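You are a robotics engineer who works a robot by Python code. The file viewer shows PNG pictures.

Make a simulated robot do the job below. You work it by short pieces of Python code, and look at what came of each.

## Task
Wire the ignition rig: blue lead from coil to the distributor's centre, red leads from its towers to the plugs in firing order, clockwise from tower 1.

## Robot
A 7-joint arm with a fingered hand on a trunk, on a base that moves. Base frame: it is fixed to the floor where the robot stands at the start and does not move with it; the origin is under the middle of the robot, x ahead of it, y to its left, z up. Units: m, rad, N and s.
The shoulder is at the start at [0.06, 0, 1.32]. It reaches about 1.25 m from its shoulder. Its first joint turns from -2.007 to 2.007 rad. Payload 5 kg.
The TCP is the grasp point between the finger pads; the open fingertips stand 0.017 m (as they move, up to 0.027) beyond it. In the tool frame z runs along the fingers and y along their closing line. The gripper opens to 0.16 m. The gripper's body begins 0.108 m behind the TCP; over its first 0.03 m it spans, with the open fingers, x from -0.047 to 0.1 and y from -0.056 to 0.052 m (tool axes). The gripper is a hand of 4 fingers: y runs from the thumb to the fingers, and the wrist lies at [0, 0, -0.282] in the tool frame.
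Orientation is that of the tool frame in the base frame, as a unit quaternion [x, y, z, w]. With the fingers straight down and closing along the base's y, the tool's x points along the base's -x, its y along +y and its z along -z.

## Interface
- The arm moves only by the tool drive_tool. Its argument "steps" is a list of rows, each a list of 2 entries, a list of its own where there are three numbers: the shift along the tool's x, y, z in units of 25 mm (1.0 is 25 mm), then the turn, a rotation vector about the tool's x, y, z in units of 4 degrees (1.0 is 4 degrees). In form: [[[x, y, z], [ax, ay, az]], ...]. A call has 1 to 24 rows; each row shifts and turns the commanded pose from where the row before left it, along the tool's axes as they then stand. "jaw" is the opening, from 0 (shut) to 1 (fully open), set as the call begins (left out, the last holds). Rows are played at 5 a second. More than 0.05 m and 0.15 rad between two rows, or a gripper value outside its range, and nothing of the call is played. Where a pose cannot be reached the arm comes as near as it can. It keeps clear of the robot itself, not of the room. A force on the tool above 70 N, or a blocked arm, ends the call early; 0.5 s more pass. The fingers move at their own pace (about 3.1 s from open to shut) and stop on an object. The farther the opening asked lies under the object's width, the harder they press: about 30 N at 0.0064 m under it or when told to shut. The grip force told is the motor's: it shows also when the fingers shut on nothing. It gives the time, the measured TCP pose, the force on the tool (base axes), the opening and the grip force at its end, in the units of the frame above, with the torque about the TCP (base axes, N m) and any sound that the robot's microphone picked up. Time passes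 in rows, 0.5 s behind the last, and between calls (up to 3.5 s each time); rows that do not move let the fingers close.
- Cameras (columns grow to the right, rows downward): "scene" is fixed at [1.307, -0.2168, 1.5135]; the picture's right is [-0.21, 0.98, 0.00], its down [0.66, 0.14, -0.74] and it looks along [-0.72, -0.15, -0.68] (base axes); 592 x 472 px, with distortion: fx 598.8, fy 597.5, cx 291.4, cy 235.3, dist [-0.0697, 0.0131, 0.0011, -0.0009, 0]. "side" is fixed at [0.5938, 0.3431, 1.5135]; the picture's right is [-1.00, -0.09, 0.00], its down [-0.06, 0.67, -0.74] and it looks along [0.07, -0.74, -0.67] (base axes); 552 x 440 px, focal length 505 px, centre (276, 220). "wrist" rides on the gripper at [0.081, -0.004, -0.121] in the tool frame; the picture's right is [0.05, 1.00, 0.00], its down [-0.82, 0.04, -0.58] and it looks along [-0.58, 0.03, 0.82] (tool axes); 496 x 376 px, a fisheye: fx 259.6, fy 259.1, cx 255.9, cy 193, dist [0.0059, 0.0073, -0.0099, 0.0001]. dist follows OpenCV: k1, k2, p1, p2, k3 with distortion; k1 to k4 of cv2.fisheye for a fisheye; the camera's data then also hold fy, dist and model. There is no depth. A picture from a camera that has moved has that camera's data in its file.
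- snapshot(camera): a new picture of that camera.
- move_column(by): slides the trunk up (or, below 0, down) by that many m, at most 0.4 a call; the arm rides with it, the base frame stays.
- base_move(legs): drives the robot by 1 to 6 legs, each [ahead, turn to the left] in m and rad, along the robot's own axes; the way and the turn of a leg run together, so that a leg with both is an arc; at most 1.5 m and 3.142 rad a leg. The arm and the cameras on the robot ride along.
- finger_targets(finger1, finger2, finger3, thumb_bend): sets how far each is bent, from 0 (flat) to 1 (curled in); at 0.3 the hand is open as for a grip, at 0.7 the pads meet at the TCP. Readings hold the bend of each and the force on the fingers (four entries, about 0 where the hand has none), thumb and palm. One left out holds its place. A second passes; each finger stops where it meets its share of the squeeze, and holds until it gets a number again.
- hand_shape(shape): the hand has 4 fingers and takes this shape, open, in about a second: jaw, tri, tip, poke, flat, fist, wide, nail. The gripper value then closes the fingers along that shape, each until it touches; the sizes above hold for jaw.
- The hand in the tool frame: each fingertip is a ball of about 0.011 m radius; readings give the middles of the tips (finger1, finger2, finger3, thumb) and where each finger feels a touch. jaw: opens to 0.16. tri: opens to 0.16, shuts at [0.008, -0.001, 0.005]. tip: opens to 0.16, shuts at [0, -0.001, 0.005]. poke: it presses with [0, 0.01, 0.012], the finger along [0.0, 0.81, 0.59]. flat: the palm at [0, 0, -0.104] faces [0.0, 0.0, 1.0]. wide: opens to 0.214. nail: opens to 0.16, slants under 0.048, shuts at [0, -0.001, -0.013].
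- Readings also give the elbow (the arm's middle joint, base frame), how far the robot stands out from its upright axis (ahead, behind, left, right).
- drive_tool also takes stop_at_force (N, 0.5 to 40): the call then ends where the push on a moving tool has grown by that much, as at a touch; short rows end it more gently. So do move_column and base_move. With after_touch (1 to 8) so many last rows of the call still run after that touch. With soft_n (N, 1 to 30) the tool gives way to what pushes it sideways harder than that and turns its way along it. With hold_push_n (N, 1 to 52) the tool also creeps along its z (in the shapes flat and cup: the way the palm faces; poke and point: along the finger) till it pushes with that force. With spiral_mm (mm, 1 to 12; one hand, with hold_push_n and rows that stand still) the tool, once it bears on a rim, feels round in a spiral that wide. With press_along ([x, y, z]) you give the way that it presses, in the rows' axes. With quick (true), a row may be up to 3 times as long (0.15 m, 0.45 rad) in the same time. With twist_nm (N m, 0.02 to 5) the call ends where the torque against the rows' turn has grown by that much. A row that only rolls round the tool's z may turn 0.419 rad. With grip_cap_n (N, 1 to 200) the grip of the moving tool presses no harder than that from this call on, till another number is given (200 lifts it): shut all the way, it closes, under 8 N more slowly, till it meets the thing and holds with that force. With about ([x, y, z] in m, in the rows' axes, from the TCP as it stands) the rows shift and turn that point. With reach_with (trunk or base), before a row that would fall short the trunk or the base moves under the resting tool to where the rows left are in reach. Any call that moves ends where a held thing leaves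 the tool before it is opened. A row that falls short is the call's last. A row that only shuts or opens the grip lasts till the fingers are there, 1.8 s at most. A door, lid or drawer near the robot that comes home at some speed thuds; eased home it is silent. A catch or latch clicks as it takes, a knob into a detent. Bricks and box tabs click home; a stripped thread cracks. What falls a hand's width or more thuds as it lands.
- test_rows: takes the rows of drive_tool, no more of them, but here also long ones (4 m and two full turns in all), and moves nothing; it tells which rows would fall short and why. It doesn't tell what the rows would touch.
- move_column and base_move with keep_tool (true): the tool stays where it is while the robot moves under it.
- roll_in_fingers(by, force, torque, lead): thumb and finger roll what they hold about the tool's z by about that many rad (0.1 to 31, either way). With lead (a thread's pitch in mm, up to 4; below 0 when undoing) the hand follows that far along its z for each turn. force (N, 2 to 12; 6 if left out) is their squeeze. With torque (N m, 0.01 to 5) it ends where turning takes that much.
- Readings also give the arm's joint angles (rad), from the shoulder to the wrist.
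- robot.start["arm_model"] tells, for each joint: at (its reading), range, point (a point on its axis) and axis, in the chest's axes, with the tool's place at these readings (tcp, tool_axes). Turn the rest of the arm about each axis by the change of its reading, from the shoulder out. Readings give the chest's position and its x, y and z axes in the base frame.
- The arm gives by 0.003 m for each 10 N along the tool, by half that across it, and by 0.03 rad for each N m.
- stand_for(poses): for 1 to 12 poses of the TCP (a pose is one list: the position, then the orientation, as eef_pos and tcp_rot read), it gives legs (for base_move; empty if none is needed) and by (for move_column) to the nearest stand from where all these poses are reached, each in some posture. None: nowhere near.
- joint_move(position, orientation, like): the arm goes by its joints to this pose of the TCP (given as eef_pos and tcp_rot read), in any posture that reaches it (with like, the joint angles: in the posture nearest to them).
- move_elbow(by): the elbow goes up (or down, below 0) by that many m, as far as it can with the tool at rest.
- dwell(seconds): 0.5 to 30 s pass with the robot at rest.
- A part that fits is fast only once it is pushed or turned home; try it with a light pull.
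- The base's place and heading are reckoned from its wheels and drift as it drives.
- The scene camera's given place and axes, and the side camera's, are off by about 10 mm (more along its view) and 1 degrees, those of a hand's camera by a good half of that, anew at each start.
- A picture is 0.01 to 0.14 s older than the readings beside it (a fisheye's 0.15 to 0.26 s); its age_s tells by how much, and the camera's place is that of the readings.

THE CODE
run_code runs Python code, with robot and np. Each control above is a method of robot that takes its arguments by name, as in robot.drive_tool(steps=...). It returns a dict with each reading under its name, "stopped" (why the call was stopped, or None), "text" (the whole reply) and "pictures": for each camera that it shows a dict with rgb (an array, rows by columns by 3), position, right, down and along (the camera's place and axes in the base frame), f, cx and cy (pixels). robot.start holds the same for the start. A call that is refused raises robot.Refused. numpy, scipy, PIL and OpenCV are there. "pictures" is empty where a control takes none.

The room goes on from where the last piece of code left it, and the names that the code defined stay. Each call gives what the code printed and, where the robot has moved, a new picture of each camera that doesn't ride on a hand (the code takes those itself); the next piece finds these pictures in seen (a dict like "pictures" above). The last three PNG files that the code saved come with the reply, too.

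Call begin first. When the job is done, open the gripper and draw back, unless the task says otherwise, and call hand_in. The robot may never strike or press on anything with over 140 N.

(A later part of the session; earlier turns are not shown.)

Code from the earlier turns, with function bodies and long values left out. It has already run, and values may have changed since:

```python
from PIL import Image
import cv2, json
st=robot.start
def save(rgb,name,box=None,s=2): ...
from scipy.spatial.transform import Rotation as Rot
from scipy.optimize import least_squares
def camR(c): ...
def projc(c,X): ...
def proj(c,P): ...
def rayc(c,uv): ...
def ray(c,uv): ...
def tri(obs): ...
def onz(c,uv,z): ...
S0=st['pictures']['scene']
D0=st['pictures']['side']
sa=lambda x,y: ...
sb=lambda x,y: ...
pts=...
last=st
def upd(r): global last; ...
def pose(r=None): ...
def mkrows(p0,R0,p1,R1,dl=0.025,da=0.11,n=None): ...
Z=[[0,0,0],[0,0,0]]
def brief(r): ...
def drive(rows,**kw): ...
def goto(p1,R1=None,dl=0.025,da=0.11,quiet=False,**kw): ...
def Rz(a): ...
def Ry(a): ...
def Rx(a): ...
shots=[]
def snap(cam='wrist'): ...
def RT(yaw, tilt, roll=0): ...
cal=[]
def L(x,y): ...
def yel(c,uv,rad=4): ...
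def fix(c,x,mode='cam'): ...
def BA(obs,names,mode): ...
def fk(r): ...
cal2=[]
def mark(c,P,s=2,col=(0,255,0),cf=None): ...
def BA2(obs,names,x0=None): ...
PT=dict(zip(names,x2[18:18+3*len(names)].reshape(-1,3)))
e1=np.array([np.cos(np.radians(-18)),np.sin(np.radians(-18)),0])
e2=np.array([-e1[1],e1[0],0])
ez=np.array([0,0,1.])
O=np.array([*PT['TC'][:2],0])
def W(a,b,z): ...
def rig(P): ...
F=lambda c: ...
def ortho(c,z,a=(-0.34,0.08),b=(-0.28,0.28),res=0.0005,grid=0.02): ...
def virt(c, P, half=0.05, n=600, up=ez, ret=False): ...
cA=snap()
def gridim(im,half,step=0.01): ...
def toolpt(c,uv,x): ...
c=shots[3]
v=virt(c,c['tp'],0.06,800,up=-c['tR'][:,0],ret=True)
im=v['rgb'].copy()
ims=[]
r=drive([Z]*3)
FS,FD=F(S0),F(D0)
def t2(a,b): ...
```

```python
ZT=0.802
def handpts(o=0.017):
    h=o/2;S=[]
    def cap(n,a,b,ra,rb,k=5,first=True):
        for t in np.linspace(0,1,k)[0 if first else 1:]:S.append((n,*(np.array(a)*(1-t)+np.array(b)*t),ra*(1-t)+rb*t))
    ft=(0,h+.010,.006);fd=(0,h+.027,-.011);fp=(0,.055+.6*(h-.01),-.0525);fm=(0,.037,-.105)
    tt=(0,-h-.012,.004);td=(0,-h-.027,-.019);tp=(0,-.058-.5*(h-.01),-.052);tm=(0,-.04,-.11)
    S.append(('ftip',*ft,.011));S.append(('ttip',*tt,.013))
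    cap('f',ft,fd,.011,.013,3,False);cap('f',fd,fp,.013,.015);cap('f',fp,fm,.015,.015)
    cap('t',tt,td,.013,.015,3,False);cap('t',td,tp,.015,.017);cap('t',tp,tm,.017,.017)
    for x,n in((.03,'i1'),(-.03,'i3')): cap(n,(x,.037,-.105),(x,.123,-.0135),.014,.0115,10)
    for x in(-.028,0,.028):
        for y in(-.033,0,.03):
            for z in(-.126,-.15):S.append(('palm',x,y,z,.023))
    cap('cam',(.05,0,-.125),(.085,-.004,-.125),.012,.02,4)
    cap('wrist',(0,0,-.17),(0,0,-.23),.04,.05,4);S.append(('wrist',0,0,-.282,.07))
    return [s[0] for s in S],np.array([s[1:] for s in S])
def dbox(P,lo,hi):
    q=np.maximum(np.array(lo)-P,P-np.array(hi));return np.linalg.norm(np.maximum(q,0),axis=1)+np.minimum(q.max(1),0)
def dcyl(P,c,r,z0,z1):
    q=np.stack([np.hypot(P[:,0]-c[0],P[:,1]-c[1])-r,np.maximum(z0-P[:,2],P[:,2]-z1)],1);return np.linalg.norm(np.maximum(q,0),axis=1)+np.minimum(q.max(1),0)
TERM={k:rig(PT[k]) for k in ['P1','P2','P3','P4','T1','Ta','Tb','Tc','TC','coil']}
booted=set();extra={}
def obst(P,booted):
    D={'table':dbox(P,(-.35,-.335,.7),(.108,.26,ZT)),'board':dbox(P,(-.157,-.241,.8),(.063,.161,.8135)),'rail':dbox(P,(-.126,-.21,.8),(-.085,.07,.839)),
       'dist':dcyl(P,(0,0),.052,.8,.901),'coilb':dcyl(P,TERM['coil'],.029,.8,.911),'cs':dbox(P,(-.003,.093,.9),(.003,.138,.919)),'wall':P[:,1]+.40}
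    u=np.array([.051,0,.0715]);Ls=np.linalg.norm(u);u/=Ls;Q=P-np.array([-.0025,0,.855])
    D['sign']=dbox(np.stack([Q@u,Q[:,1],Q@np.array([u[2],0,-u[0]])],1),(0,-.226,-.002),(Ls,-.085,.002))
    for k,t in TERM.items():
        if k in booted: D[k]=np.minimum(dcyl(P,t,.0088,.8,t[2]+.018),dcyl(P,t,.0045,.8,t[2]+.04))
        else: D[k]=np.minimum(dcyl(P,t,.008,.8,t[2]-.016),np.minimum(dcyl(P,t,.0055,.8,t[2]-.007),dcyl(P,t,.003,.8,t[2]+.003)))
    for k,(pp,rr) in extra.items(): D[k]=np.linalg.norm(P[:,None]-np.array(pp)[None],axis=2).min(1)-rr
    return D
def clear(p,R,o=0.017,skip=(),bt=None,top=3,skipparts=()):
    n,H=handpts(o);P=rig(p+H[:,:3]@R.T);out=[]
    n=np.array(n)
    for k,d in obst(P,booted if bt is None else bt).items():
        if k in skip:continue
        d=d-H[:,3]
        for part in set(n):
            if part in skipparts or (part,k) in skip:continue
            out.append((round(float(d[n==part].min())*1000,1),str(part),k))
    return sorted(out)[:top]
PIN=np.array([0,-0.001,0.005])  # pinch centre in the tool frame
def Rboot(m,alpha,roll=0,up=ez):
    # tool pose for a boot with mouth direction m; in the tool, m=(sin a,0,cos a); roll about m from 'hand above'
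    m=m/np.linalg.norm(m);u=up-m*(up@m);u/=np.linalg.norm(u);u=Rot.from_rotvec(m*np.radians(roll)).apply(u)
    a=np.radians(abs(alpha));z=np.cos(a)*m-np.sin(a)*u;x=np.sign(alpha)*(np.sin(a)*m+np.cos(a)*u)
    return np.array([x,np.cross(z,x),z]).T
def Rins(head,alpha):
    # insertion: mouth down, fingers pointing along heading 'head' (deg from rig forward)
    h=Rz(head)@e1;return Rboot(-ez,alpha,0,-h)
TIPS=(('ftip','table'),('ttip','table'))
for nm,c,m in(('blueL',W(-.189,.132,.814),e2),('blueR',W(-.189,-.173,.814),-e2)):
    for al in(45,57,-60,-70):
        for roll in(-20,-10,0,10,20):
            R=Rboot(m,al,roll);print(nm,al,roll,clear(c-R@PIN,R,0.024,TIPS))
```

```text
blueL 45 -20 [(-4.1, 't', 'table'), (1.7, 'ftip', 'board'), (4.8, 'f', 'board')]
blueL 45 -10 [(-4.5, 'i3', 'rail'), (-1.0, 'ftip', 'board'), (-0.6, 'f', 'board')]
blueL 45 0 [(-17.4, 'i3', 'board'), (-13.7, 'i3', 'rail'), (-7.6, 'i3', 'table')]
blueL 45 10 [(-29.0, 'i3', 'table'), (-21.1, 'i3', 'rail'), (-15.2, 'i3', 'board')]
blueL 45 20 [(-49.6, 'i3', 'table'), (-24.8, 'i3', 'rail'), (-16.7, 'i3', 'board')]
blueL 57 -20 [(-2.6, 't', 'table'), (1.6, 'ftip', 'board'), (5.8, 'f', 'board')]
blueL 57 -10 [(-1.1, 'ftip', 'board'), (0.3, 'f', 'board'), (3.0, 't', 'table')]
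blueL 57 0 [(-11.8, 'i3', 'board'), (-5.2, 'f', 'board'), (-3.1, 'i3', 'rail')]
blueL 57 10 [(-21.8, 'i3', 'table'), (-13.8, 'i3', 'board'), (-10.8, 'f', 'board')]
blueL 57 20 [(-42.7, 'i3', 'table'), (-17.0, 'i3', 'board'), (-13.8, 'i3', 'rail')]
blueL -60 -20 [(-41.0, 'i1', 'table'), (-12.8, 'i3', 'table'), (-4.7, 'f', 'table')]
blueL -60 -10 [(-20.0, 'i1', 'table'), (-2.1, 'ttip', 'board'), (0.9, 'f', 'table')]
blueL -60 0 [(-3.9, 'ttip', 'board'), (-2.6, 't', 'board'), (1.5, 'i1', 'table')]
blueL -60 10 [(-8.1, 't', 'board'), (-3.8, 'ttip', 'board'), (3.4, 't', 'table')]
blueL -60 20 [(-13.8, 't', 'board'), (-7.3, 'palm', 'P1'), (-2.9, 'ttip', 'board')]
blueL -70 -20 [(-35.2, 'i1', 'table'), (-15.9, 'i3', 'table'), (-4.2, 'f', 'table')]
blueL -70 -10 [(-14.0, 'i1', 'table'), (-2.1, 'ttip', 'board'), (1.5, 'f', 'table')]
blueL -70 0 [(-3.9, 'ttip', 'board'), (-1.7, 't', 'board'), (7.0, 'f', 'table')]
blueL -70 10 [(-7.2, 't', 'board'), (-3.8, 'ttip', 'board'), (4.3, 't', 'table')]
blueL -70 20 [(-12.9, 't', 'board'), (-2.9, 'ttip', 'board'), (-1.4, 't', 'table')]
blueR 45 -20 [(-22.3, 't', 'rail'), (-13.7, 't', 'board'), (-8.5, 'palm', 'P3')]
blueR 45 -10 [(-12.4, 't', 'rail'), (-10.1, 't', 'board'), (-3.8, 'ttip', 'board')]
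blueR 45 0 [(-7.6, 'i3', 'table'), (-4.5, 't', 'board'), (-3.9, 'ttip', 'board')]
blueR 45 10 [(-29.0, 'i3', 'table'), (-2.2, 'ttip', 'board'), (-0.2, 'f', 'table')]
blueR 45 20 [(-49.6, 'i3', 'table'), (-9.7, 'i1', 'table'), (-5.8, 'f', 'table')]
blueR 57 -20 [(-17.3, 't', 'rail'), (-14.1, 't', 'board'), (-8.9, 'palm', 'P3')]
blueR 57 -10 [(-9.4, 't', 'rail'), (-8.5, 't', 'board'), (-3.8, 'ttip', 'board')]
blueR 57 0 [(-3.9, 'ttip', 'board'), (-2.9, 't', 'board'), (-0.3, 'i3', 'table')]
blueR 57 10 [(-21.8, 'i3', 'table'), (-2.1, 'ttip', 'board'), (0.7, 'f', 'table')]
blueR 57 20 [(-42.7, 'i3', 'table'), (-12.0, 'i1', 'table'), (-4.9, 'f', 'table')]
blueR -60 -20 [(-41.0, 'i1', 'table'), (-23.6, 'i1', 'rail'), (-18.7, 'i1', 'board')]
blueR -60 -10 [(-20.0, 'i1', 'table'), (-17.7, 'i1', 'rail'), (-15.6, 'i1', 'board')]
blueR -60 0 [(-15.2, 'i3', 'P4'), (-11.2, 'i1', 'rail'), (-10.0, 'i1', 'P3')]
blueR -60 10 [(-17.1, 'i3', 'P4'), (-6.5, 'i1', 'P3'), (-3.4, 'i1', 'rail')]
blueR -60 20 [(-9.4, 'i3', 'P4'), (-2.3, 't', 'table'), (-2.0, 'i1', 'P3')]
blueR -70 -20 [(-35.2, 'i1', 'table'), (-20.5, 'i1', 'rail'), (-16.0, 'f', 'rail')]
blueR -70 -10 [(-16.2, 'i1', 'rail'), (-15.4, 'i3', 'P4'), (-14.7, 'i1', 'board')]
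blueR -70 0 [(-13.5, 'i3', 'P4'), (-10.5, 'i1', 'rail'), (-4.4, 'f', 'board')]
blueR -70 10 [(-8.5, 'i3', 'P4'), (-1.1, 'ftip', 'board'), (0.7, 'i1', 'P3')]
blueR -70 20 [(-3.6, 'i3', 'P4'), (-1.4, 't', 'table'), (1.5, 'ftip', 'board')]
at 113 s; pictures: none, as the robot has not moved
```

```python
seq=['coil','TC','P1','T1','P3','Ta','P4','Tb','P2','Tc']
for al in(45,57,-60):
    print('alpha',al);bt=set()
    print('      ',' '.join(f'{h:5d}' for h in range(-135,136,15)))
    for k in seq:
        row=[]
        for h in range(-135,136,15):
            R=Rins(h,al);p=PT[k]+0.005*ez-R@PIN
            row.append(clear(p,R,0.024,(k,),bt)[0][0])
        print(f'{k:6s}',' '.join(f'{v:5.0f}' for v in row));bt.add(k)
```

```text
alpha 45
        -135  -120  -105   -90   -75   -60   -45   -30   -15     0    15    30    45    60    75    90   105   120   135
coil      21    22    24    24    24    23    21    19    18    18    18    19    20    22    23    24    23    22    10
TC        10     6     4     2     3    -3    -5   -17    -8   -13     3     6    10     6     4     2     3     6    10
P1       -15   -15   -15   -10   -25   -21    -8    21    30    24    18    16    20    21    11    -1    -0    10    -6
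T1        -2   -11   -16   -14    -6    -5   -14   -10   -11    10    16    10     4    -1    -6   -12   -18   -17    -9
P3       -24   -10   -12   -14   -16   -16   -16   -19    -9     2    14    15    19    28    30    22    29    30    19
Ta       -16    -4    11    14    11    -3   -13   -10   -17   -12   -19   -17    -9    -6     3    -2   -14   -13    -6
P4        -7    -8   -11    -7     4     6    -6   -11    -5    10    18    29    13   -19   -40   -47   -40   -20    12
Tb        -2   -10   -17   -12   -18   -17    -8    -2   -10   -16   -14   -12    -6   -11   -16   -14    -6    -0     5
P2       -15   -13   -16   -16   -16    -6    -7   -11     1    10     1   -13    -7     6    13   -12    16     7    -6
Tc        -9   -10   -17   -22   -14   -12    -6   -11   -16   -14   -14   -12    -6    -5     4     1   -11     6    -2
alpha 57
        -135  -120  -105   -90   -75   -60   -45   -30   -15     0    15    30    45    60    75    90   105   120   135
coil      20    22    23    24    24    22    21    19    18    18    18    19    20    22    17    -2    16    15     2
TC         7     3   -12   -15   -12   -10   -13   -17   -10    -9     3     4     8     5     2     2    -6     4     8
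P1       -22   -22   -22   -16   -27   -24    -2    25    31    23    16    11    12    20    12    -7   -12    -1   -11
T1        -3   -18   -21   -16   -10    -8   -14   -12   -10    16     8     6     5    -1    -6   -11   -18   -17   -10
P3       -24   -21   -17   -17   -21   -24   -23   -13    -8    -0    15    10    11    18    -7   -15    -7    16    -1
Ta       -16   -12     4    11     4   -11   -15   -11   -18   -11   -18   -17   -10   -11    -1    -6   -15   -13    -5
P4       -12   -18   -13   -11    -1    -2   -12   -10    -5    11    20    30   -14   -52   -76   -85   -77   -53   -15
Tb         0   -10   -18   -16   -20   -19   -14    -6   -15   -17   -14   -12   -13   -12   -16   -13    -5    -0     5
P2       -21   -16   -21   -23   -23   -11   -12   -10     1    11     2   -11   -13    -3    -8   -17    -8    -2   -12
Tc       -14   -11   -18   -24   -15   -12   -13   -12   -16   -13   -15   -12   -12   -10     1    -2   -14     5    -0
alpha -60
        -135  -120  -105   -90   -75   -60   -45   -30   -15     0    15    30    45    60    75    90   105   120   135
coil      21    22    23    24    23    22    20    19    12    -6    -4    -6     0    12    22    24    23    22    20
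TC       -14   -15   -11   -15   -11    -1     6     3     2     2     2    -4    -6     2     3     2     2     5     7
P1       -17   -12    15    18    25    33    39    36    28    16    -5    10    12    -8   -24   -24   -20   -15   -26
T1       -13   -16   -18   -14    -6    -1     5    11     5    15     4     2    -4   -12    -5   -13   -16   -12    -3
P3       -26   -23   -20   -14   -17    11     9     8    14    18    12     8    11    10   -15   -23   -14    -5   -24
Ta       -15   -10     4    11    -2   -10   -17   -13   -15   -13   -17   -12    -3    -1    -0   -12   -17   -10   -10
P4       -11   -10    -2    15    11    -3   -13   -10     2    14    24    30   -21   -60   -84   -93   -84   -59   -19
Tb       -14   -12   -15   -14   -19   -16   -13    -3    -0   -12   -17   -12   -15   -17   -18   -10    -6    -1     5
P2       -24   -19   -24    -7     9    -3   -13   -11     2    -0    -8    -9   -12    -2   -15   -13   -24   -25   -25
Tc       -13   -13   -18   -21   -19   -11   -14   -17   -18   -12   -17   -10    -8    -5     3    13    13     6    -4
at 113 s; pictures: none, as the robot has not moved
```

```python
def tst(plist):
    p0,R0=pose();rows=[]
    for p,R in plist:
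        rows+=mkrows(p0,R0,p,R,dl=0.5,da=0.7);p0,R0=p,R
    t=robot.test_rows(steps=rows);print(t['text'].split('fingertips')[0]);return t
Rp=Rboot(-e2,75,0);c0=W(-.184,-.173,.814)
Rm=RT(-18,0)
tst([(W(-.25,-.1,1.0),Rm),(c0+0.1*ez,Rp),(c0-Rp@PIN,Rp)])
tst([(W(-.25,-.1,1.0),Rm),(c0+0.1*ez,Rp),(c0-Rp@PIN,Rp),(c0+0.15*ez,Rp),(W(-.2,0,1.0),RT(-18,30)),(W(-.1,.2,1.0),Rins(-60,75)),(PT['coil'],Rins(-60,75))])
for h in(-30,-45,-60,-75,-90,-105):
    R=Rins(h,75);print(h,clear(PT['coil']+.004*ez-R@PIN,R,0.03,('coil',)))
print(clear(W(-.194,-.173,.8145)-Rp@PIN,Rp,0.022,TIPS,top=6))
```

```text
every row is in reach

every row is in reach

-30 [(18.5, 'ttip', 'cs'), (19.9, 'ftip', 'cs'), (21.7, 'f', 'cs')]
-45 [(20.7, 'ttip', 'cs'), (22.0, 'ftip', 'cs'), (23.6, 'f', 'cs')]
-60 [(22.8, 'ttip', 'cs'), (24.1, 'ftip', 'cs'), (24.5, 'ttip', 'coilb')]
-75 [(24.2, 'ttip', 'cs'), (24.5, 'ttip', 'coilb'), (25.5, 'ftip', 'cs')]
-90 [(24.5, 'ttip', 'coilb'), (24.6, 'ttip', 'cs'), (25.8, 'ftip', 'cs')]
-105 [(23.9, 'ttip', 'cs'), (24.5, 'ttip', 'coilb'), (25.2, 'ftip', 'cs')]
[(1.1, 't', 'board'), (2.1, 'ttip', 'board'), (7.7, 'f', 'table'), (9.4, 't', 'rail'), (10.0, 't', 'P4'), (10.6, 't', 'table')]
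at 113 s; pictures: scene, side
```

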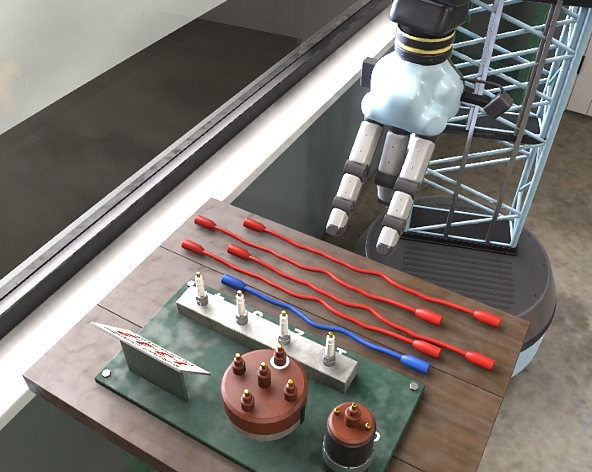

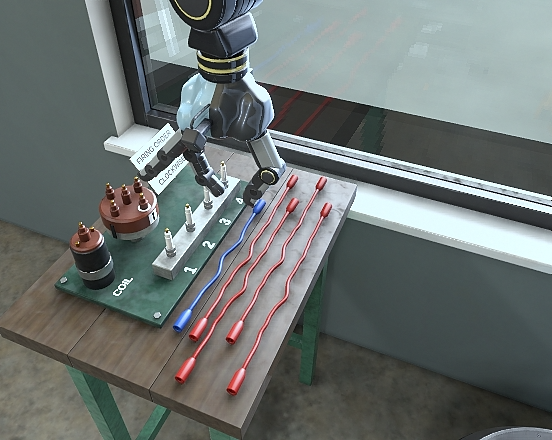

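```python
def pathclear(p1,R1,o=0.03,skip=(),n=12,frm=None):
    p0,R0=frm or pose();rv=Rot.from_matrix(R0.T@R1).as_rotvec()
    return min(clear(p0+(p1-p0)*t,R0@Rot.from_rotvec(rv*t).as_matrix(),o,skip)[0]+(round(t,2),) for t in np.linspace(0,1,n))
def go(p1,R1=None,minc=8,o=None,skip=(),quiet=True,**kw):
    if R1 is None:R1=pose()[1]
    pc=pathclear(np.array(p1),R1,o or max(last['opening'],0.017),skip)
    if pc[0]<minc: raise Exception(f'path too close {pc}')
    r=goto(p1,R1,quiet=True,**kw);p,R=pose()
    e=np.linalg.norm(p-p1)*1000;ea=np.degrees(Rot.from_matrix(R@R1.T).magnitude())
    print('at',rig(p+R@PIN),f'err {e:.1f}mm {ea:.1f}deg clr',pc,'F',r['contact_force'],'q',r['joint angles'],r['stopped'] or '',sound(r))
    if r['stopped'] and 'stop_at_force' not in kw: raise Exception(r['text'])
    return r
def sound(r):
    return {k:v for k,v in r.items() if k not in st and k!='pictures' and not k.startswith('joints allow')} or ''
def look(cams=('wrist',)):
    upd(robot.dwell(seconds=0.5));return [snap(c) for c in cams]
go(W(-.25,-.08,1.0),Rm)
go(W(-.2,-.173,0.96),Rp)
drive([Z],jaw=0.14)
go(c0+0.045*ez-Rp@PIN,Rp)
w,sc,sd_=look(('wrist','scene','side'))
print(last['fingertips'],last['opening'])
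Image.fromarray(ortho(w,0.8105,(-0.26,-0.14),(-0.26,-0.10),0.0002,0.01)).save('a.png')
save(w['rgb'],'b.png')
```

```text
at [-0.2508 -0.0798  0.9943] err 1.6mm 0.3deg clr (127.0, 'i3', 'P1', np.float64(0.64)) F [0.8, -0.4, -0.2] q [0.609, 0.803, 0.148, 1.745, -0.183, 0.606, -1.613]  
at [-0.1992 -0.1757  0.9563] err 1.8mm 0.3deg clr (71.1, 'ttip', 'P4', np.float64(1.0)) F [0.6, 0.1, 0.3] q [0.696, 0.958, 0.267, 1.573, -0.77, 0.716, -2.754]  
at [-0.1847 -0.1732  0.8597] err 1.0mm 0.3deg clr (9.3, 't', 'P4', np.float64(1.0)) F [-0.7, 0.3, 0.6] q [0.656, 1.129, 0.229, 1.459, -0.805, 0.667, -2.723]  
[[0.03, 0.1233, -0.0155], [0.0003, 0.0215, 0.0066], [-0.0302, 0.1234, -0.0129], [-0.0003, -0.0241, 0.0041]] 0.0223
at 123 s; pictures: scene, side, a.png, b.png
```

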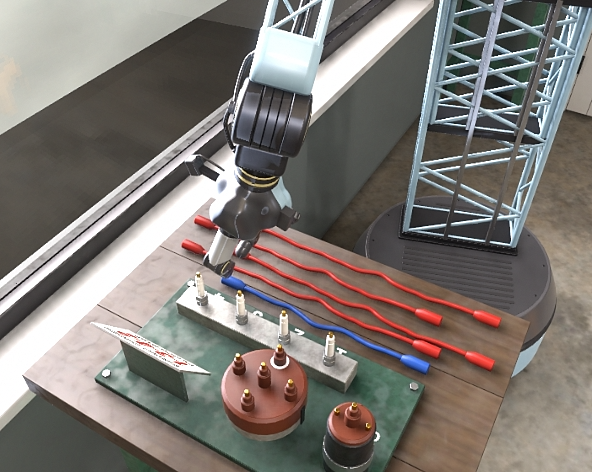

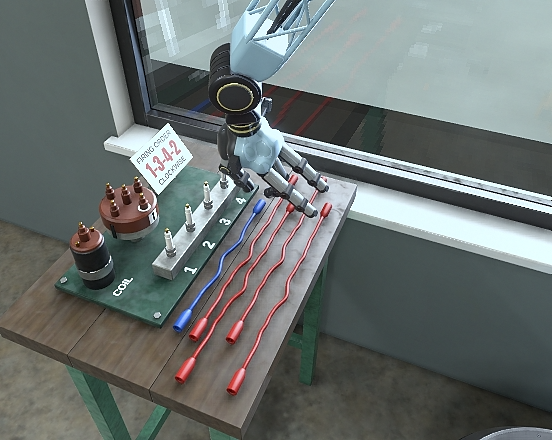

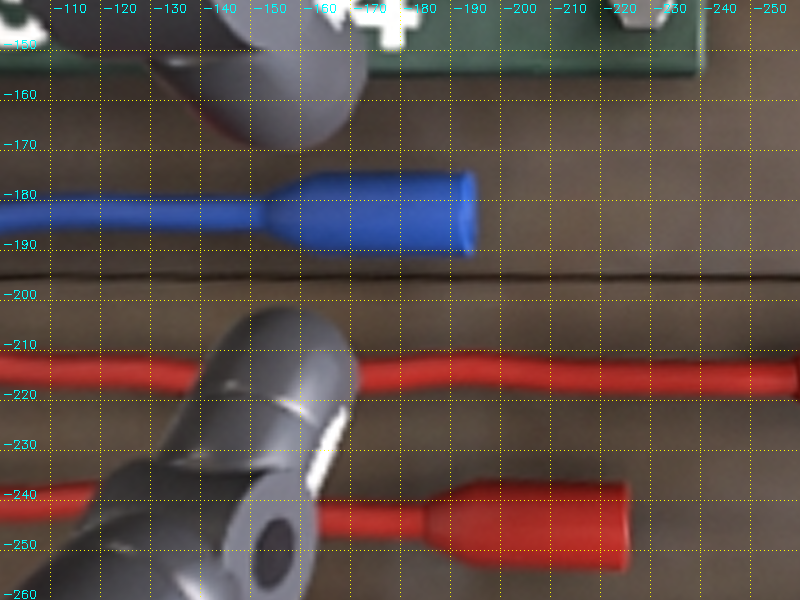

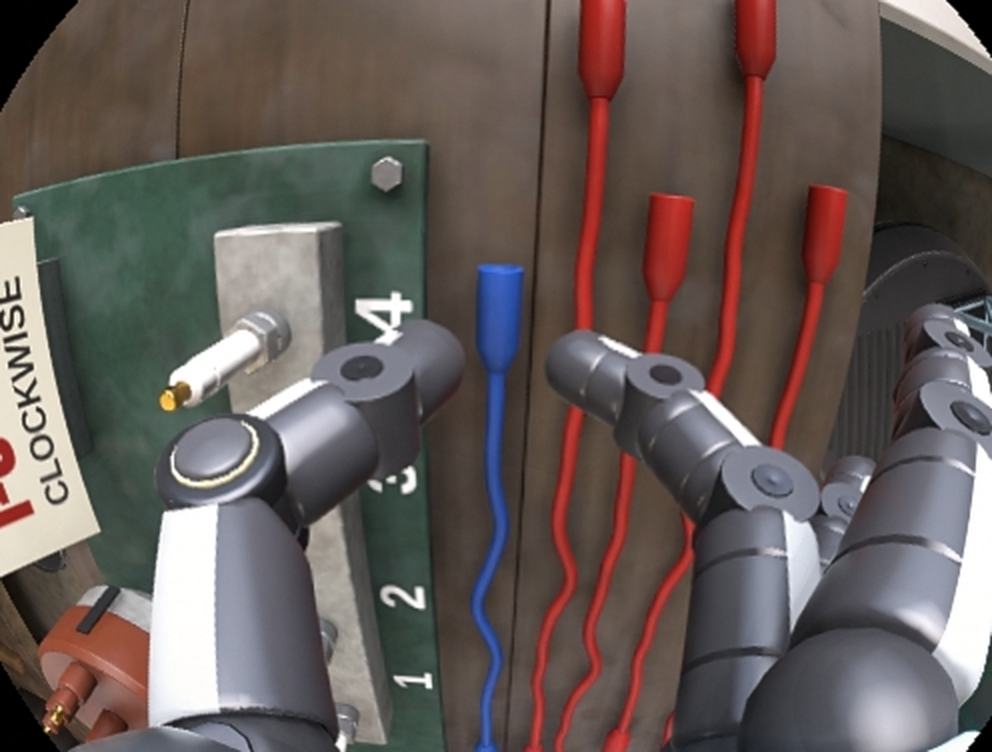

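```python
def touch(d,dist,f=3,step=0.002,**kw):
    p,R=pose();d=np.array(d,float);d/=np.linalg.norm(d);n=min(24,int(np.ceil(dist/step)))
    r=drive(mkrows(p,R,p+d*dist,R,n=n),stop_at_force=f,**kw);p2,R2=pose()
    print('touch: moved',round((p2-p)@d*1000,1),'pin',rig(p2+R2@PIN),'F',r['contact_force'],'ff',r['finger forces'],'op',r['opening'],'|',r['stopped'],sound(r));return r
def tips():
    p,R=pose();return rig(p+np.array(last['fingertips'])@R.T)
drive([Z],jaw=0.05)
go(W(-.1845,-.135,.86)-Rp@PIN,Rp,minc=5)
go(W(-.1845,-.135,.830)-Rp@PIN,Rp,minc=1)
print(tips())
r=touch(-ez,0.022,3);print(tips());print(r['text'])
w,=look()
save(w['rgb'],'b.png')
```

```text
at [-0.1839 -0.1339  0.8588] err 1.8mm 0.2deg clr (11.0, 't', 'P4', np.float64(0.0)) F [-0.1, 0.4, -0.6] q [0.606, 1.119, 0.223, 1.487, -0.806, 0.654, -2.662]  
at [-0.1859 -0.1349  0.8307] err 1.6mm 0.1deg clr (3.0, 't', 'P3', np.float64(1.0)) F [-0.4, -0.9, 0.4] q [0.599, 1.164, 0.209, 1.461, -0.817, 0.635, -2.651]  
[[-0.3124 -0.1591  0.8574]
 [-0.2015 -0.1361  0.8298]
 [-0.3098 -0.1012  0.8415]
 [-0.1698 -0.1342  0.8326]]
touch: moved 15.5 pin [-0.1858 -0.1361  0.8152] F [0.0, 0.5, 1.5] ff [0.0, 0.1, 0.1, 0.0, 1.8, 0.0] op 0.0079 | stopped in row 10: the force on the tool changed by as much as was asked; the commanded pose now lies on the row's line, as far along as the tool got {'touch': [None, None, None, [-0.0083, -0.019, 0.0185]], 'stopped in row 10': "the force on the tool changed by as much as was asked; the commanded pose now lies on the row's line, as far along as the tool got"}
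[[-0.3123 -0.1603  0.8416]
 [-0.2014 -0.1373  0.8142]
 [-0.3097 -0.1025  0.8257]
 [-0.1697 -0.1354  0.8172]]
clock: 128.6
eef_pos: [0.7031, -0.3986, 0.82]
tcp_rot: [-0.583, 0.802, -0.077, -0.105]
contact_force: [0.0, 0.5, 1.5]
ft_torque: [-0.02, -0.05, 0.02]
opening: 0.0079
finger_force: 0.0
shape: tip
bend: [0.02, 0.68, 0.02, 0.68]
finger forces: [0.0, 0.1, 0.1, 0.0, 1.8, 0.0]
fingertips: [[0.0302, 0.1255, -0.0144], [0.0009, 0.0146, 0.0062], [-0.0298, 0.1229, -0.014], [-0.0001, -0.0171, 0.0029]]
touch: [-, -, -, [-0.0083, -0.019, 0.0185]]
joint angles: [0.593, 1.189, 0.202, 1.447, -0.824, 0.621, -2.644]
elbow: [0.4585, -0.2613, 1.4652]
joints allow a turn about the tool's z of: [6.283, -0.524]
trunk travel left (down, up): [-0.675, 0.315]
robot x, y, heading: [-0.0046, 0.0023, -0.001]
stands out: [0.788, 0.31, 0.35, 0.465]
chest position: [-0.0001, -0.0012, 1.319]
chest axes: [[1.0, 0.0, -0.0001], [0.0, 1.0, 0.0001], [0.0001, -0.0001, 1.0]]
stopped in row 10: the force on the tool changed by as much as was asked; the commanded pose now lies on the row's line, as far along as the tool got
at 129 s; pictures: scene, side, b.png
```

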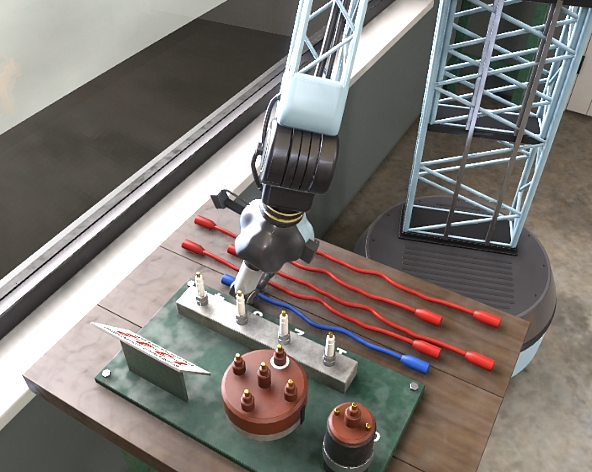

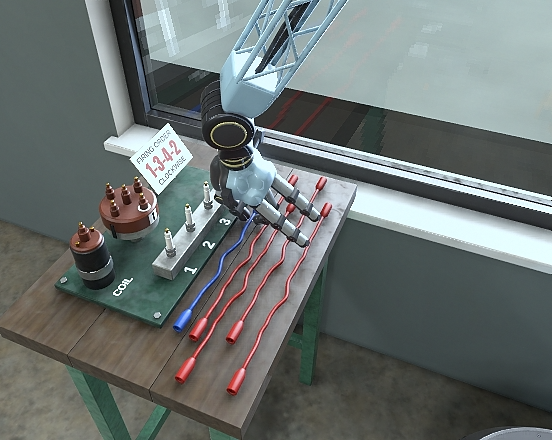

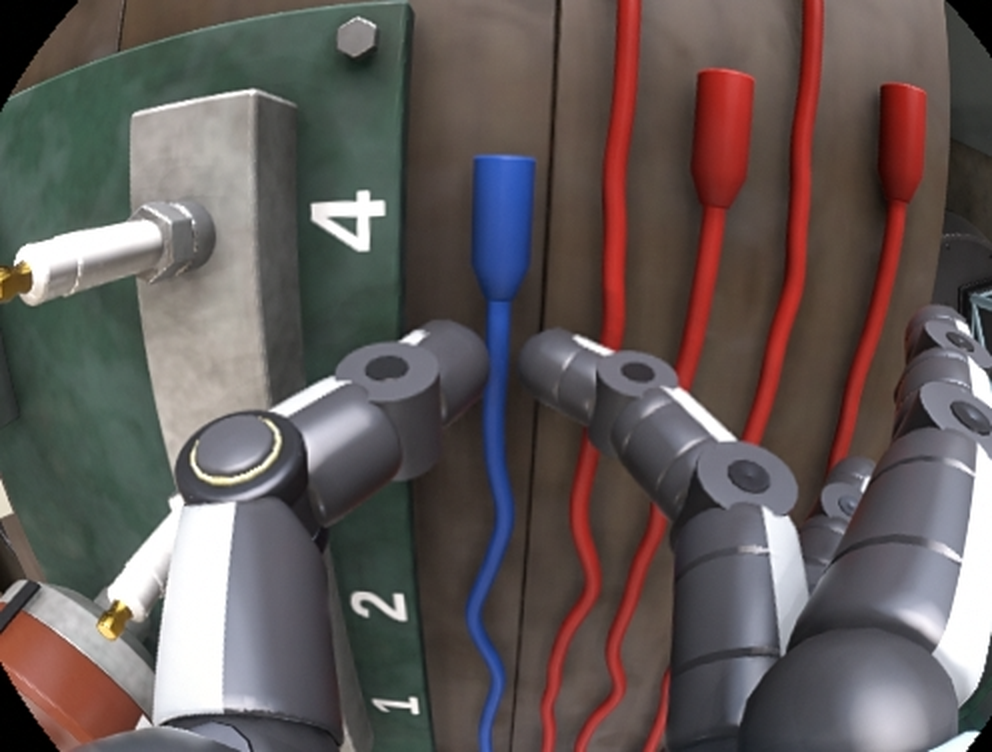

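```python
ZT=0.8032
def rel(d,n=None,**kw):
    p,R=pose();r=drive(mkrows(p,R,p+np.array(d),R,n=n or max(1,int(np.ceil(np.linalg.norm(d)/0.01)))),**kw);p2,R2=pose()
    print('rel',(np.array(d)*1000).round(1),'pin',rig(p2+R2@PIN),'F',r['contact_force'],'ff',r['finger forces'],'op',r['opening'],r['finger_force'],'|',r['stopped'] or '',sound(r));return r
rel(0.001*ez)
rel(-0.011*e1,n=8,stop_at_force=5)
rel(-0.003*e1,n=3,jaw=0.09)
rel(-0.003*e1,n=3,jaw=0.135)
print(tips())
w,=look()
Image.fromarray(ortho(w,0.8115,(-0.27,-0.14),(-0.26,-0.09),0.0002,0.01)).save('a.png')
```

```text
rel [0. 0. 1.] pin [-0.1843 -0.1358  0.8154] F [0.2, 0.6, 0.9] ff [0.1, 0.1, 0.0, 0.0, 0.3, 0.0] op 0.0072 0.0 |  {'touch': [None, None, None, [-0.0086, -0.0201, 0.0193]]}
rel [-10.5   3.4  -0. ] pin [-0.1953 -0.1343  0.8167] F [1.6, -0.1, -0.8] ff [0.0, 0.0, 0.0, 0.1, 0.0, 0.0] op 0.0086 0.1 |  
rel [-2.9  0.9 -0. ] pin [-0.1995 -0.1358  0.8165] F [0.0, 0.1, 0.9] ff [0.0, 0.0, 0.1, 0.0, 0.0, 0.0] op 0.0152 0.0 |  
rel [-2.9  0.9 -0. ] pin [-0.2025 -0.1337  0.8163] F [0.4, -0.9, 1.4] ff [0.0, 0.0, 0.0, 0.1, 0.0, 0.1] op 0.023 0.1 |  
[[-0.3289 -0.1579  0.843 ]
 [-0.227  -0.1342  0.8143]
 [-0.3264 -0.1001  0.8271]
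 [-0.1803 -0.1332  0.8169]]
at 134 s; pictures: scene, side, a.png
```

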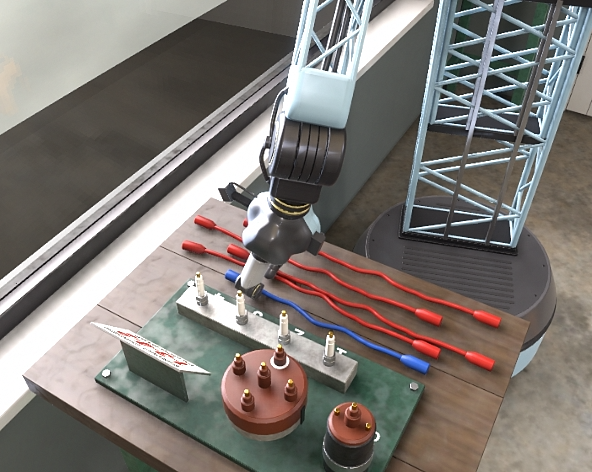

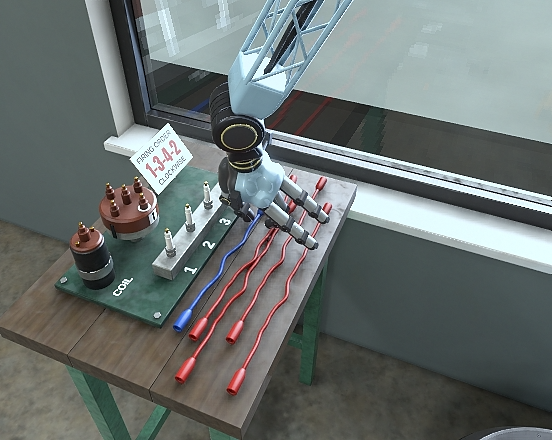

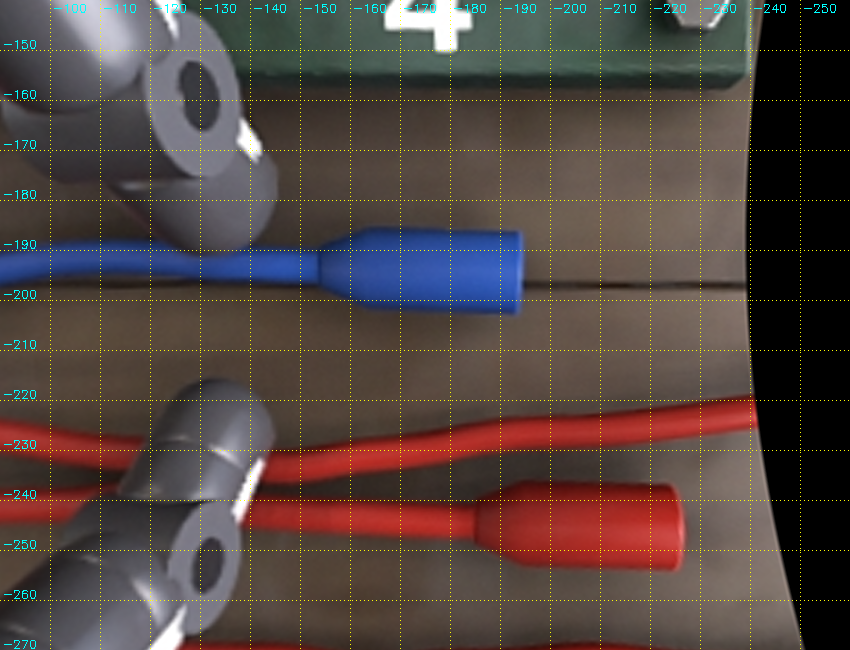

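```python
rel(0.012*ez)
drive([Z],jaw=0.14)
go(W(-.1945,-.174,.828)-Rp@PIN,Rp,minc=0)
r=touch(-ez,0.018,2.5,0.0015);print(tips())
w,=look()
r=drive([Z]*3,jaw=0,grip_cap_n=12);brief(r);print(r['fingertips'])
r=drive([Z]*4);brief(r);print(r['fingertips'])
w2,=look()
save(np.hstack([w['rgb'][60:260,130:390],w2['rgb'][60:260,130:390]]),'a.png',None,3.5)
```

```text
rel [ 0.  0. 12.] pin [-0.2007 -0.1354  0.8287] F [0.2, -0.4, 0.1] ff [0.0, 0.1, 0.1, 0.0, 0.0, 0.1] op 0.0228 0.0 |  
at [-0.1959 -0.1739  0.8277] err 1.5mm 0.1deg clr (8.6, 'ttip', 'board', np.float64(1.0)) F [0.3, -0.1, -0.5] q [0.648, 1.162, 0.202, 1.475, -0.829, 0.609, -2.686]  
touch: moved 11.9 pin [-0.1956 -0.1732  0.8158] F [-0.8, 0.5, 1.7] ff [0.0, 0.0, 0.1, 0.0, 1.9, 0.0] op 0.0224 | stopped in row 11: the force on the tool changed by as much as was asked; the commanded pose now lies on the row's line, as far along as the tool got {'touch': [None, None, None, [-0.0077, -0.0263, 0.0193]], 'stopped in row 11': "the force on the tool changed by as much as was asked; the commanded pose now lies on the row's line, as far along as the tool got"}
[[-0.3221 -0.1975  0.8422]
 [-0.2172 -0.1739  0.814 ]
 [-0.3195 -0.1396  0.8263]
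 [-0.1734 -0.1727  0.8165]]
clock:141.3 | eef_pos:[0.6823, -0.431, 0.8206] | contact_force:[-0.3, 0.0, 2.0] | ft_torque:[0.02, 0.01, -0.02] | opening:0.0119 | finger_force:4.5 | finger forces:[0.0, 4.2, 0.0, 0.0, 5.5, 0.0] | stopped: None | {'mean force': [0.41, -0.01, 1.95], 'touch': [None, [-0.001, 0.0078, 0.0084], None, [-0.002, -0.0096, 0.0101]], "joints allow a turn about the tool's z of": [6.283, -0.524]}
[[0.0305, 0.1102, -0.0037], [0.0, 0.0158, 0.0056], [-0.0297, 0.1143, -0.0047], [0.0002, -0.0175, 0.0045]]
clock:142.2 | eef_pos:[0.6823, -0.4309, 0.8207] | contact_force:[-0.1, 0.7, 2.1] | ft_torque:[0.0, 0.03, -0.01] | opening:0.0118 | finger_force:4.9 | finger forces:[0.1, 4.2, 0.0, 0.1, 5.3, 0.1] | stopped: None | {'mean force': [0.08, -0.17, 1.77], 'touch': [None, [-0.0007, 0.008, 0.0091], None, [-0.0022, -0.0096, 0.0099]], "joints allow a turn about the tool's z of": [6.283, -0.524]}
[[0.0303, 0.1114, -0.004], [0.0, 0.0158, 0.0056], [-0.0292, 0.1119, -0.0048], [0.0002, -0.0175, 0.0045]]
at 143 s; pictures: scene, side, a.png
```

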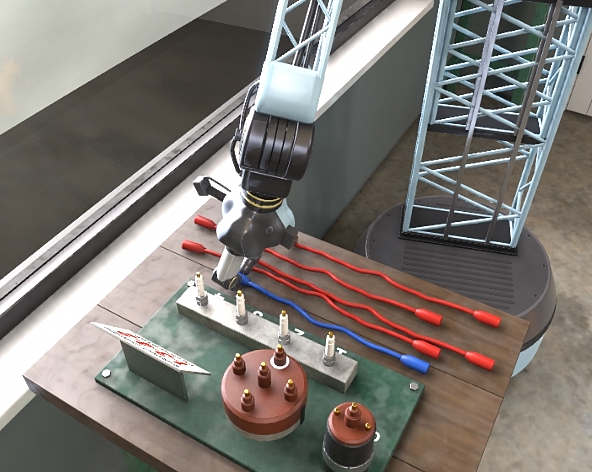

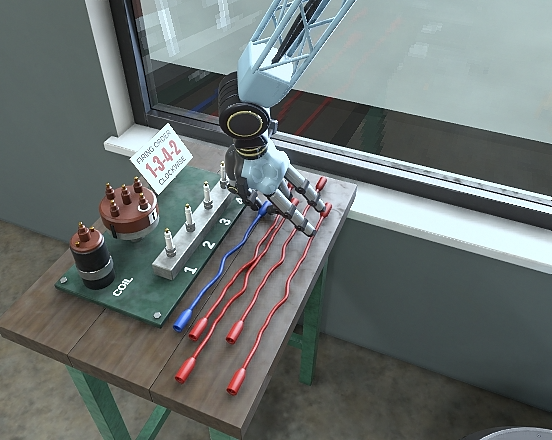

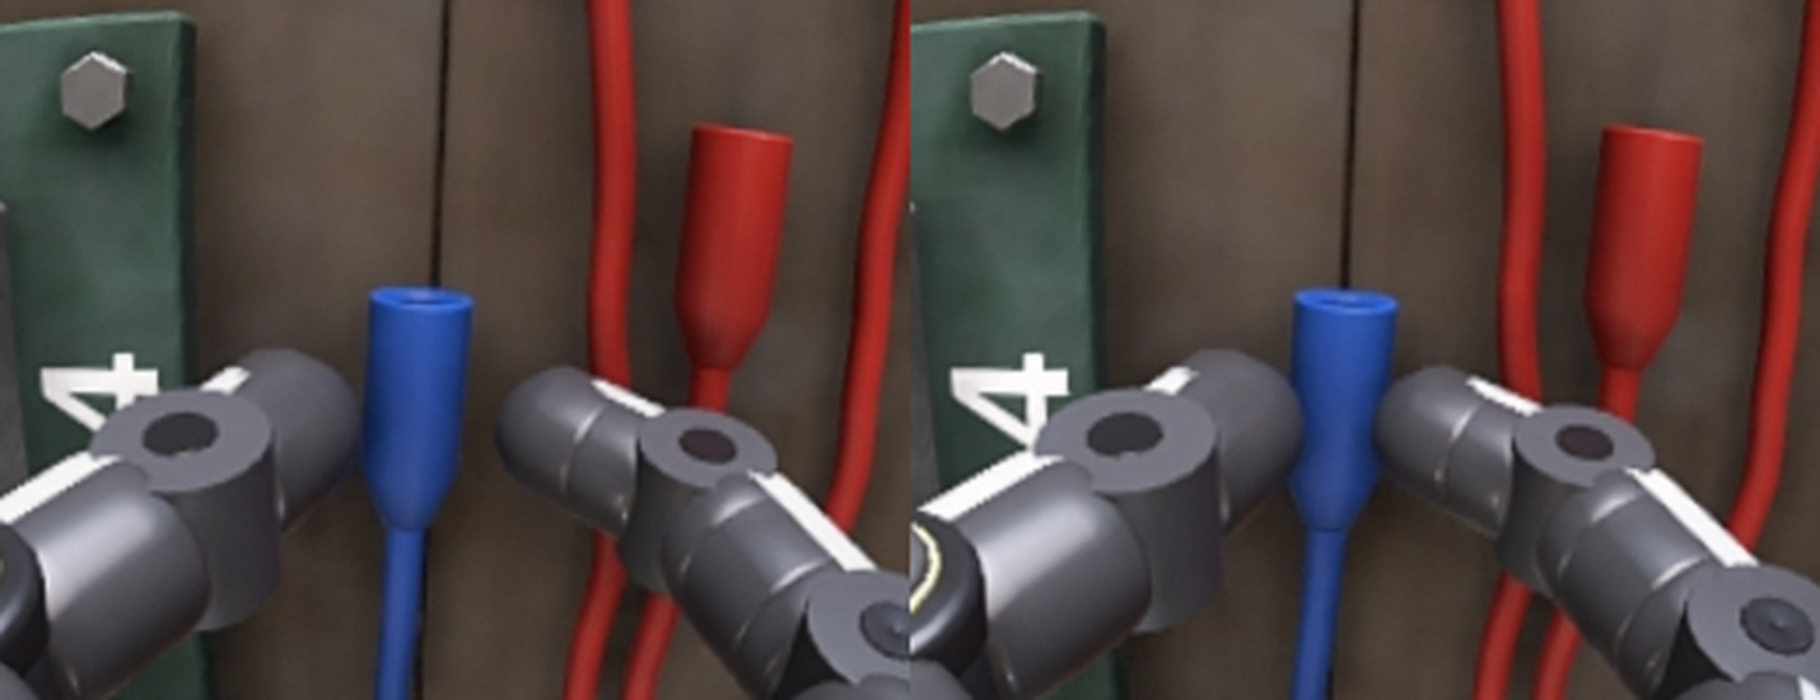

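```python
rel(0.012*ez,n=6)
print(last['fingertips'])
rel(0.02*ez,n=6)
r=upd(robot.dwell(seconds=3));brief(r);print(r['fingertips'])
w,sc,sd_=look(('wrist','scene','side'))
p,R=pose();pc=p+R@PIN
Image.fromarray(np.hstack([virt(w,pc,0.05,600,up=-R[:,0]),virt(sc,pc,0.06),virt(sd_,pc,0.06)])).save('a.png')
```

```text
rel [ 0.  0. 12.] pin [-0.1958 -0.1734  0.827 ] F [-0.3, 0.2, -0.1] ff [0.0, 3.7, 0.0, 0.0, 3.7, 0.0] op 0.0117 5.0 |  {'touch': [None, [-0.0009, 0.0085, 0.0087], None, [-0.0012, -0.0078, 0.0086]]}
[[0.0303, 0.1114, -0.004], [0.0, 0.0158, 0.0056], [-0.0303, 0.1126, -0.0043], [0.0002, -0.0175, 0.0045]]
rel [ 0.  0. 20.] pin [-0.1961 -0.1747  0.8461] F [-0.4, 0.5, 0.2] ff [0.1, 3.7, 0.0, 0.0, 3.7, 0.1] op 0.0117 5.1 |  {'touch': [None, [-0.0001, 0.0084, 0.0087], None, [-0.0009, -0.0084, 0.0084]]}
clock:148.9 | eef_pos:[0.6816, -0.4322, 0.8509] | contact_force:[-0.4, 0.2, 0.2] | ft_torque:[-0.03, 0.0, 0.02] | opening:0.0117 | finger_force:5.0 | finger forces:[0.0, 3.6, 0.0, 0.0, 3.6, 0.1] | stopped: None | {'mean force': [-0.15, 0.12, -0.35], 'touch': [None, [0.0, 0.0081, 0.009], None, [-0.0013, -0.0085, 0.0086]]}
[[0.0296, 0.1026, 0.0008], [0.0, 0.0158, 0.0056], [-0.0298, 0.1112, -0.0042], [0.0002, -0.0175, 0.0045]]
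at 149 s; pictures: scene, side, a.png
```

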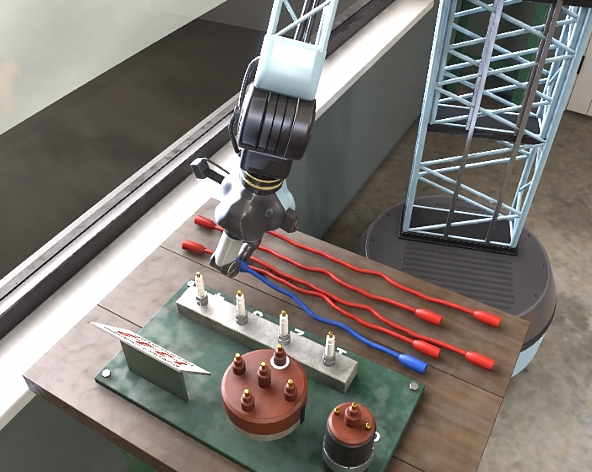

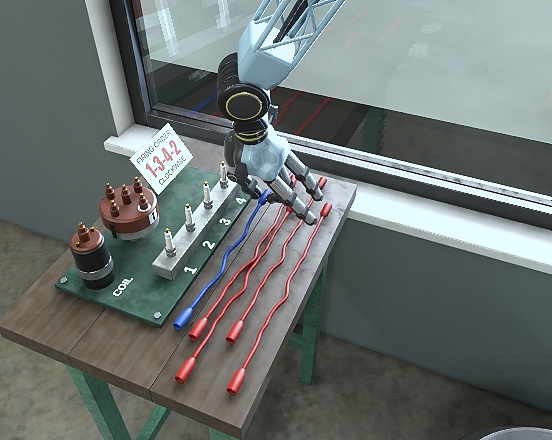

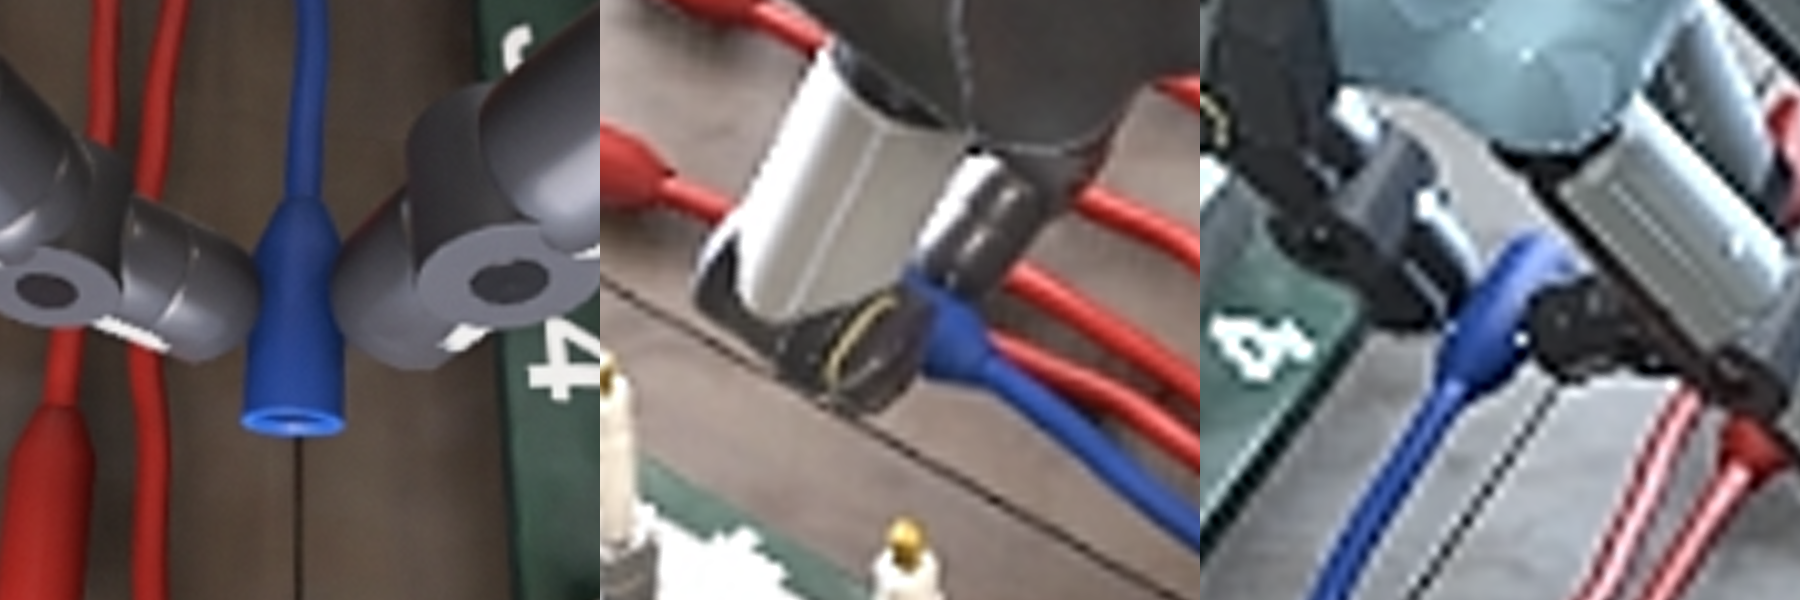

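```python
BR,BC,BL,BN=0.0085,0.029,0.040,0.0045
def basis(m):
    a=np.cross(m,[0.3,0.5,0.81]);a/=np.linalg.norm(a);return a,np.cross(m,a)
ANG=np.linspace(0,2*np.pi,32,endpoint=False)
def rings(M,m):
    a,b=basis(m);c=np.outer(np.cos(ANG),a)+np.outer(np.sin(ANG),b)
    return [M+BR*c,M-BC*m+BR*c,M-BL*m+BN*c]
DIRS=np.stack([np.cos(np.linspace(0,2*np.pi,120,endpoint=False)),np.sin(np.linspace(0,2*np.pi,120,endpoint=False))],1)
def sdf2(pts,px):
    h=cv2.convexHull(pts.astype(np.float32),returnPoints=False).ravel();v=pts[h];e=np.roll(v,-1,0)-v
    n=np.stack([e[:,1],-e[:,0]],1);n/=np.linalg.norm(n,axis=1,keepdims=True)+1e-12
    if ((v.mean(0)-v[0])@n[0])>0:n=-n
    return (px@n.T-(v*n).sum(1)).max(1)
def colmask(rgb,col):
    f=rgb.astype(float);r,g,b=f[...,0],f[...,1],f[...,2];s=r+g+b+25
    if col=='blue': return np.clip(((b-r)/s-0.05)/0.22,0,1)
    return np.clip(((r-g)/s-0.12)/0.22,0,1)
def fitboot(cs,col,M,m,hand=True,prior=(0.01,0.3),show=None,zfix=None,o=None,half=0.04):
    m=m/np.linalg.norm(m);M=np.array(M,float);M0,m0=M.copy(),m.copy();a0,b0=basis(m0);x=np.zeros(5)
    def un(x):
        mm=m0+x[3]*a0+x[4]*b0;mm/=np.linalg.norm(mm);return M0-0.02*m0+x[:3]+0.02*mm,mm
    cfs=[F(c) for c in cs];als=[colmask(c['rgb'],col) for c in cs]
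    for band in(5,3,2.5):
        M,m=un(x);data=[]
        for c,cf,al in zip(cs,cfs,als):
            pr=proj(cf,np.vstack(rings(M,m)));lo=np.maximum(np.floor(pr.min(0)-8),0).astype(int);hi=np.minimum(np.ceil(pr.max(0)+8),np.array(al.shape[::-1])-1).astype(int)
            if (hi<=lo).any():continue
            X,Y=np.meshgrid(np.arange(lo[0],hi[0]+1),np.arange(lo[1],hi[1]+1));px=np.stack([X.ravel(),Y.ravel()],1).astype(float)
            D=np.linalg.norm(M-cf['position']);k=cf['f']/D
            ok=np.abs(sdf2(pr,px))<band*(1 if c['name']=='wrist' else 0.7)
            for s_ in np.linspace(BL,BL+0.015,5): ok&=np.linalg.norm(px-proj(cf,M-s_*m)[0],axis=1)>(0.0045*k+0.5)
            if hand:
                n,H=handpts(o or max(last['opening'],0.012));Hp=c['tp']+H[:,:3]@c['tR'].T
                for nm,P,r_ in zip(n,Hp,H[:,3]):
                    d=np.linalg.norm(P-cf['position'])
                    if c['name']=='wrist' and nm in('cam','palm','wrist'):continue
                    if d<np.linalg.norm(M-0.02*m-cf['position'])+0.008: ok&=np.linalg.norm(px-proj(cf,P)[0],axis=1)>(r_+0.001)*cf['f']/d+0.5
            if ok.sum():data.append((cf,px[ok],al[px[ok,1].astype(int),px[ok,0].astype(int)]))
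        def res(x):
            M,m=un(x);r=[]
            for cf,px,al in data:
                d=sdf2(proj(cf,np.vstack(rings(M,m))),px);r.append((1/(1+np.exp(np.clip(d/(0.45 if band<5 else 1.0),-30,30)))-al)/0.3)
            r+=[x[:3]/prior[0],x[3:]/prior[1]]
            if zfix is not None:r.append([(M[2]-0.02*m[2]-zfix)/0.0003,m[2]/0.02])
            return np.concatenate(r)
        s=least_squares(res,x,loss='soft_l1',x_scale=[.001]*3+[.05]*2,diff_step=None);x=s.x
    M,m=un(x)
    if show: Image.fromarray(np.hstack([drawboot(c,M,m,half) for c in cs])).save(show)
    return M,m
def drawboot(c,M,m,half=0.04,ctr=None,extra_pts=()):
    v=virt(c,M-0.015*m if ctr is None else ctr,half,600,ret=True);im=v['rgb'].copy()
    for r_ in rings(M,m):
        for uv in proj(v,r_):cv2.circle(im,tuple(int(round(a)) for a in uv),1,(0,255,0),-1)
    for P in extra_pts: cv2.drawMarker(im,tuple(int(round(a)) for a in proj(v,P)[0]),(0,255,255),cv2.MARKER_CROSS,12,1)
    return im
def inhand(cs,col,show='a.png',**kw):
    global Mt,mt
    p,R=cs[0]['tp'],cs[0]['tR'];M,m=fitboot(cs,col,p+R@Mt,R@mt,show=show,**kw)
    Mt,mt=R.T@(M-p),R.T@m
    s_=(Mt-PIN)@mt;off=Mt-PIN-s_*mt
    print(f'mouth tool {Mt*1000} alpha {np.degrees(np.arctan2(mt[0],mt[2])):.1f} skew {np.degrees(np.arcsin(mt[1])):.1f} grip at {s_*1000:.1f} off {off*1000} | world mouth {rig(M)} dir {rig(O+m)}')
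    return M,m
mt=np.array([np.sin(np.radians(75)),0,np.cos(np.radians(75))]);Mt=PIN+0.02*mt+0.007*np.array([-mt[2],0,mt[0]])
inhand([w],'blue',show='b.png')
inhand([w,sc,sd_],'blue')
print(fitboot([cA,shots[2]|{'name':'side'},S0],'blue',W(-.184,.152,.809),e2,hand=False,show='c.png'))
M,m=fitboot([cA,D0,S0,cal2[6],cal[0]],'blue',W(-.184,.152,.809),e2,hand=False);print(rig(M),rig(O+m))
```

```text
mouth tool [16.9769  0.3633 18.1925] alpha 75.5 skew 2.4 grip at 19.8 off [-2.1539  0.5193  8.2526] | world mouth [-0.1973 -0.1945  0.8377] dir [-0.0424 -0.9991  0.009 ]
mouth tool [17.6044  0.3649 17.8466] alpha 72.4 skew 2.5 grip at 20.7 off [-2.1124  0.4567  6.5763] | world mouth [-0.1973 -0.195   0.8382] dir [-0.0436 -0.998  -0.0462]
(array([ 0.7945, -0.1265,  0.8092]), array([0.3032, 0.9525, 0.0273]))
[-0.1839  0.1522  0.8093] [-0.006   0.9997  0.0242]
at 149 s; pictures: b.png, a.png, c.png
```

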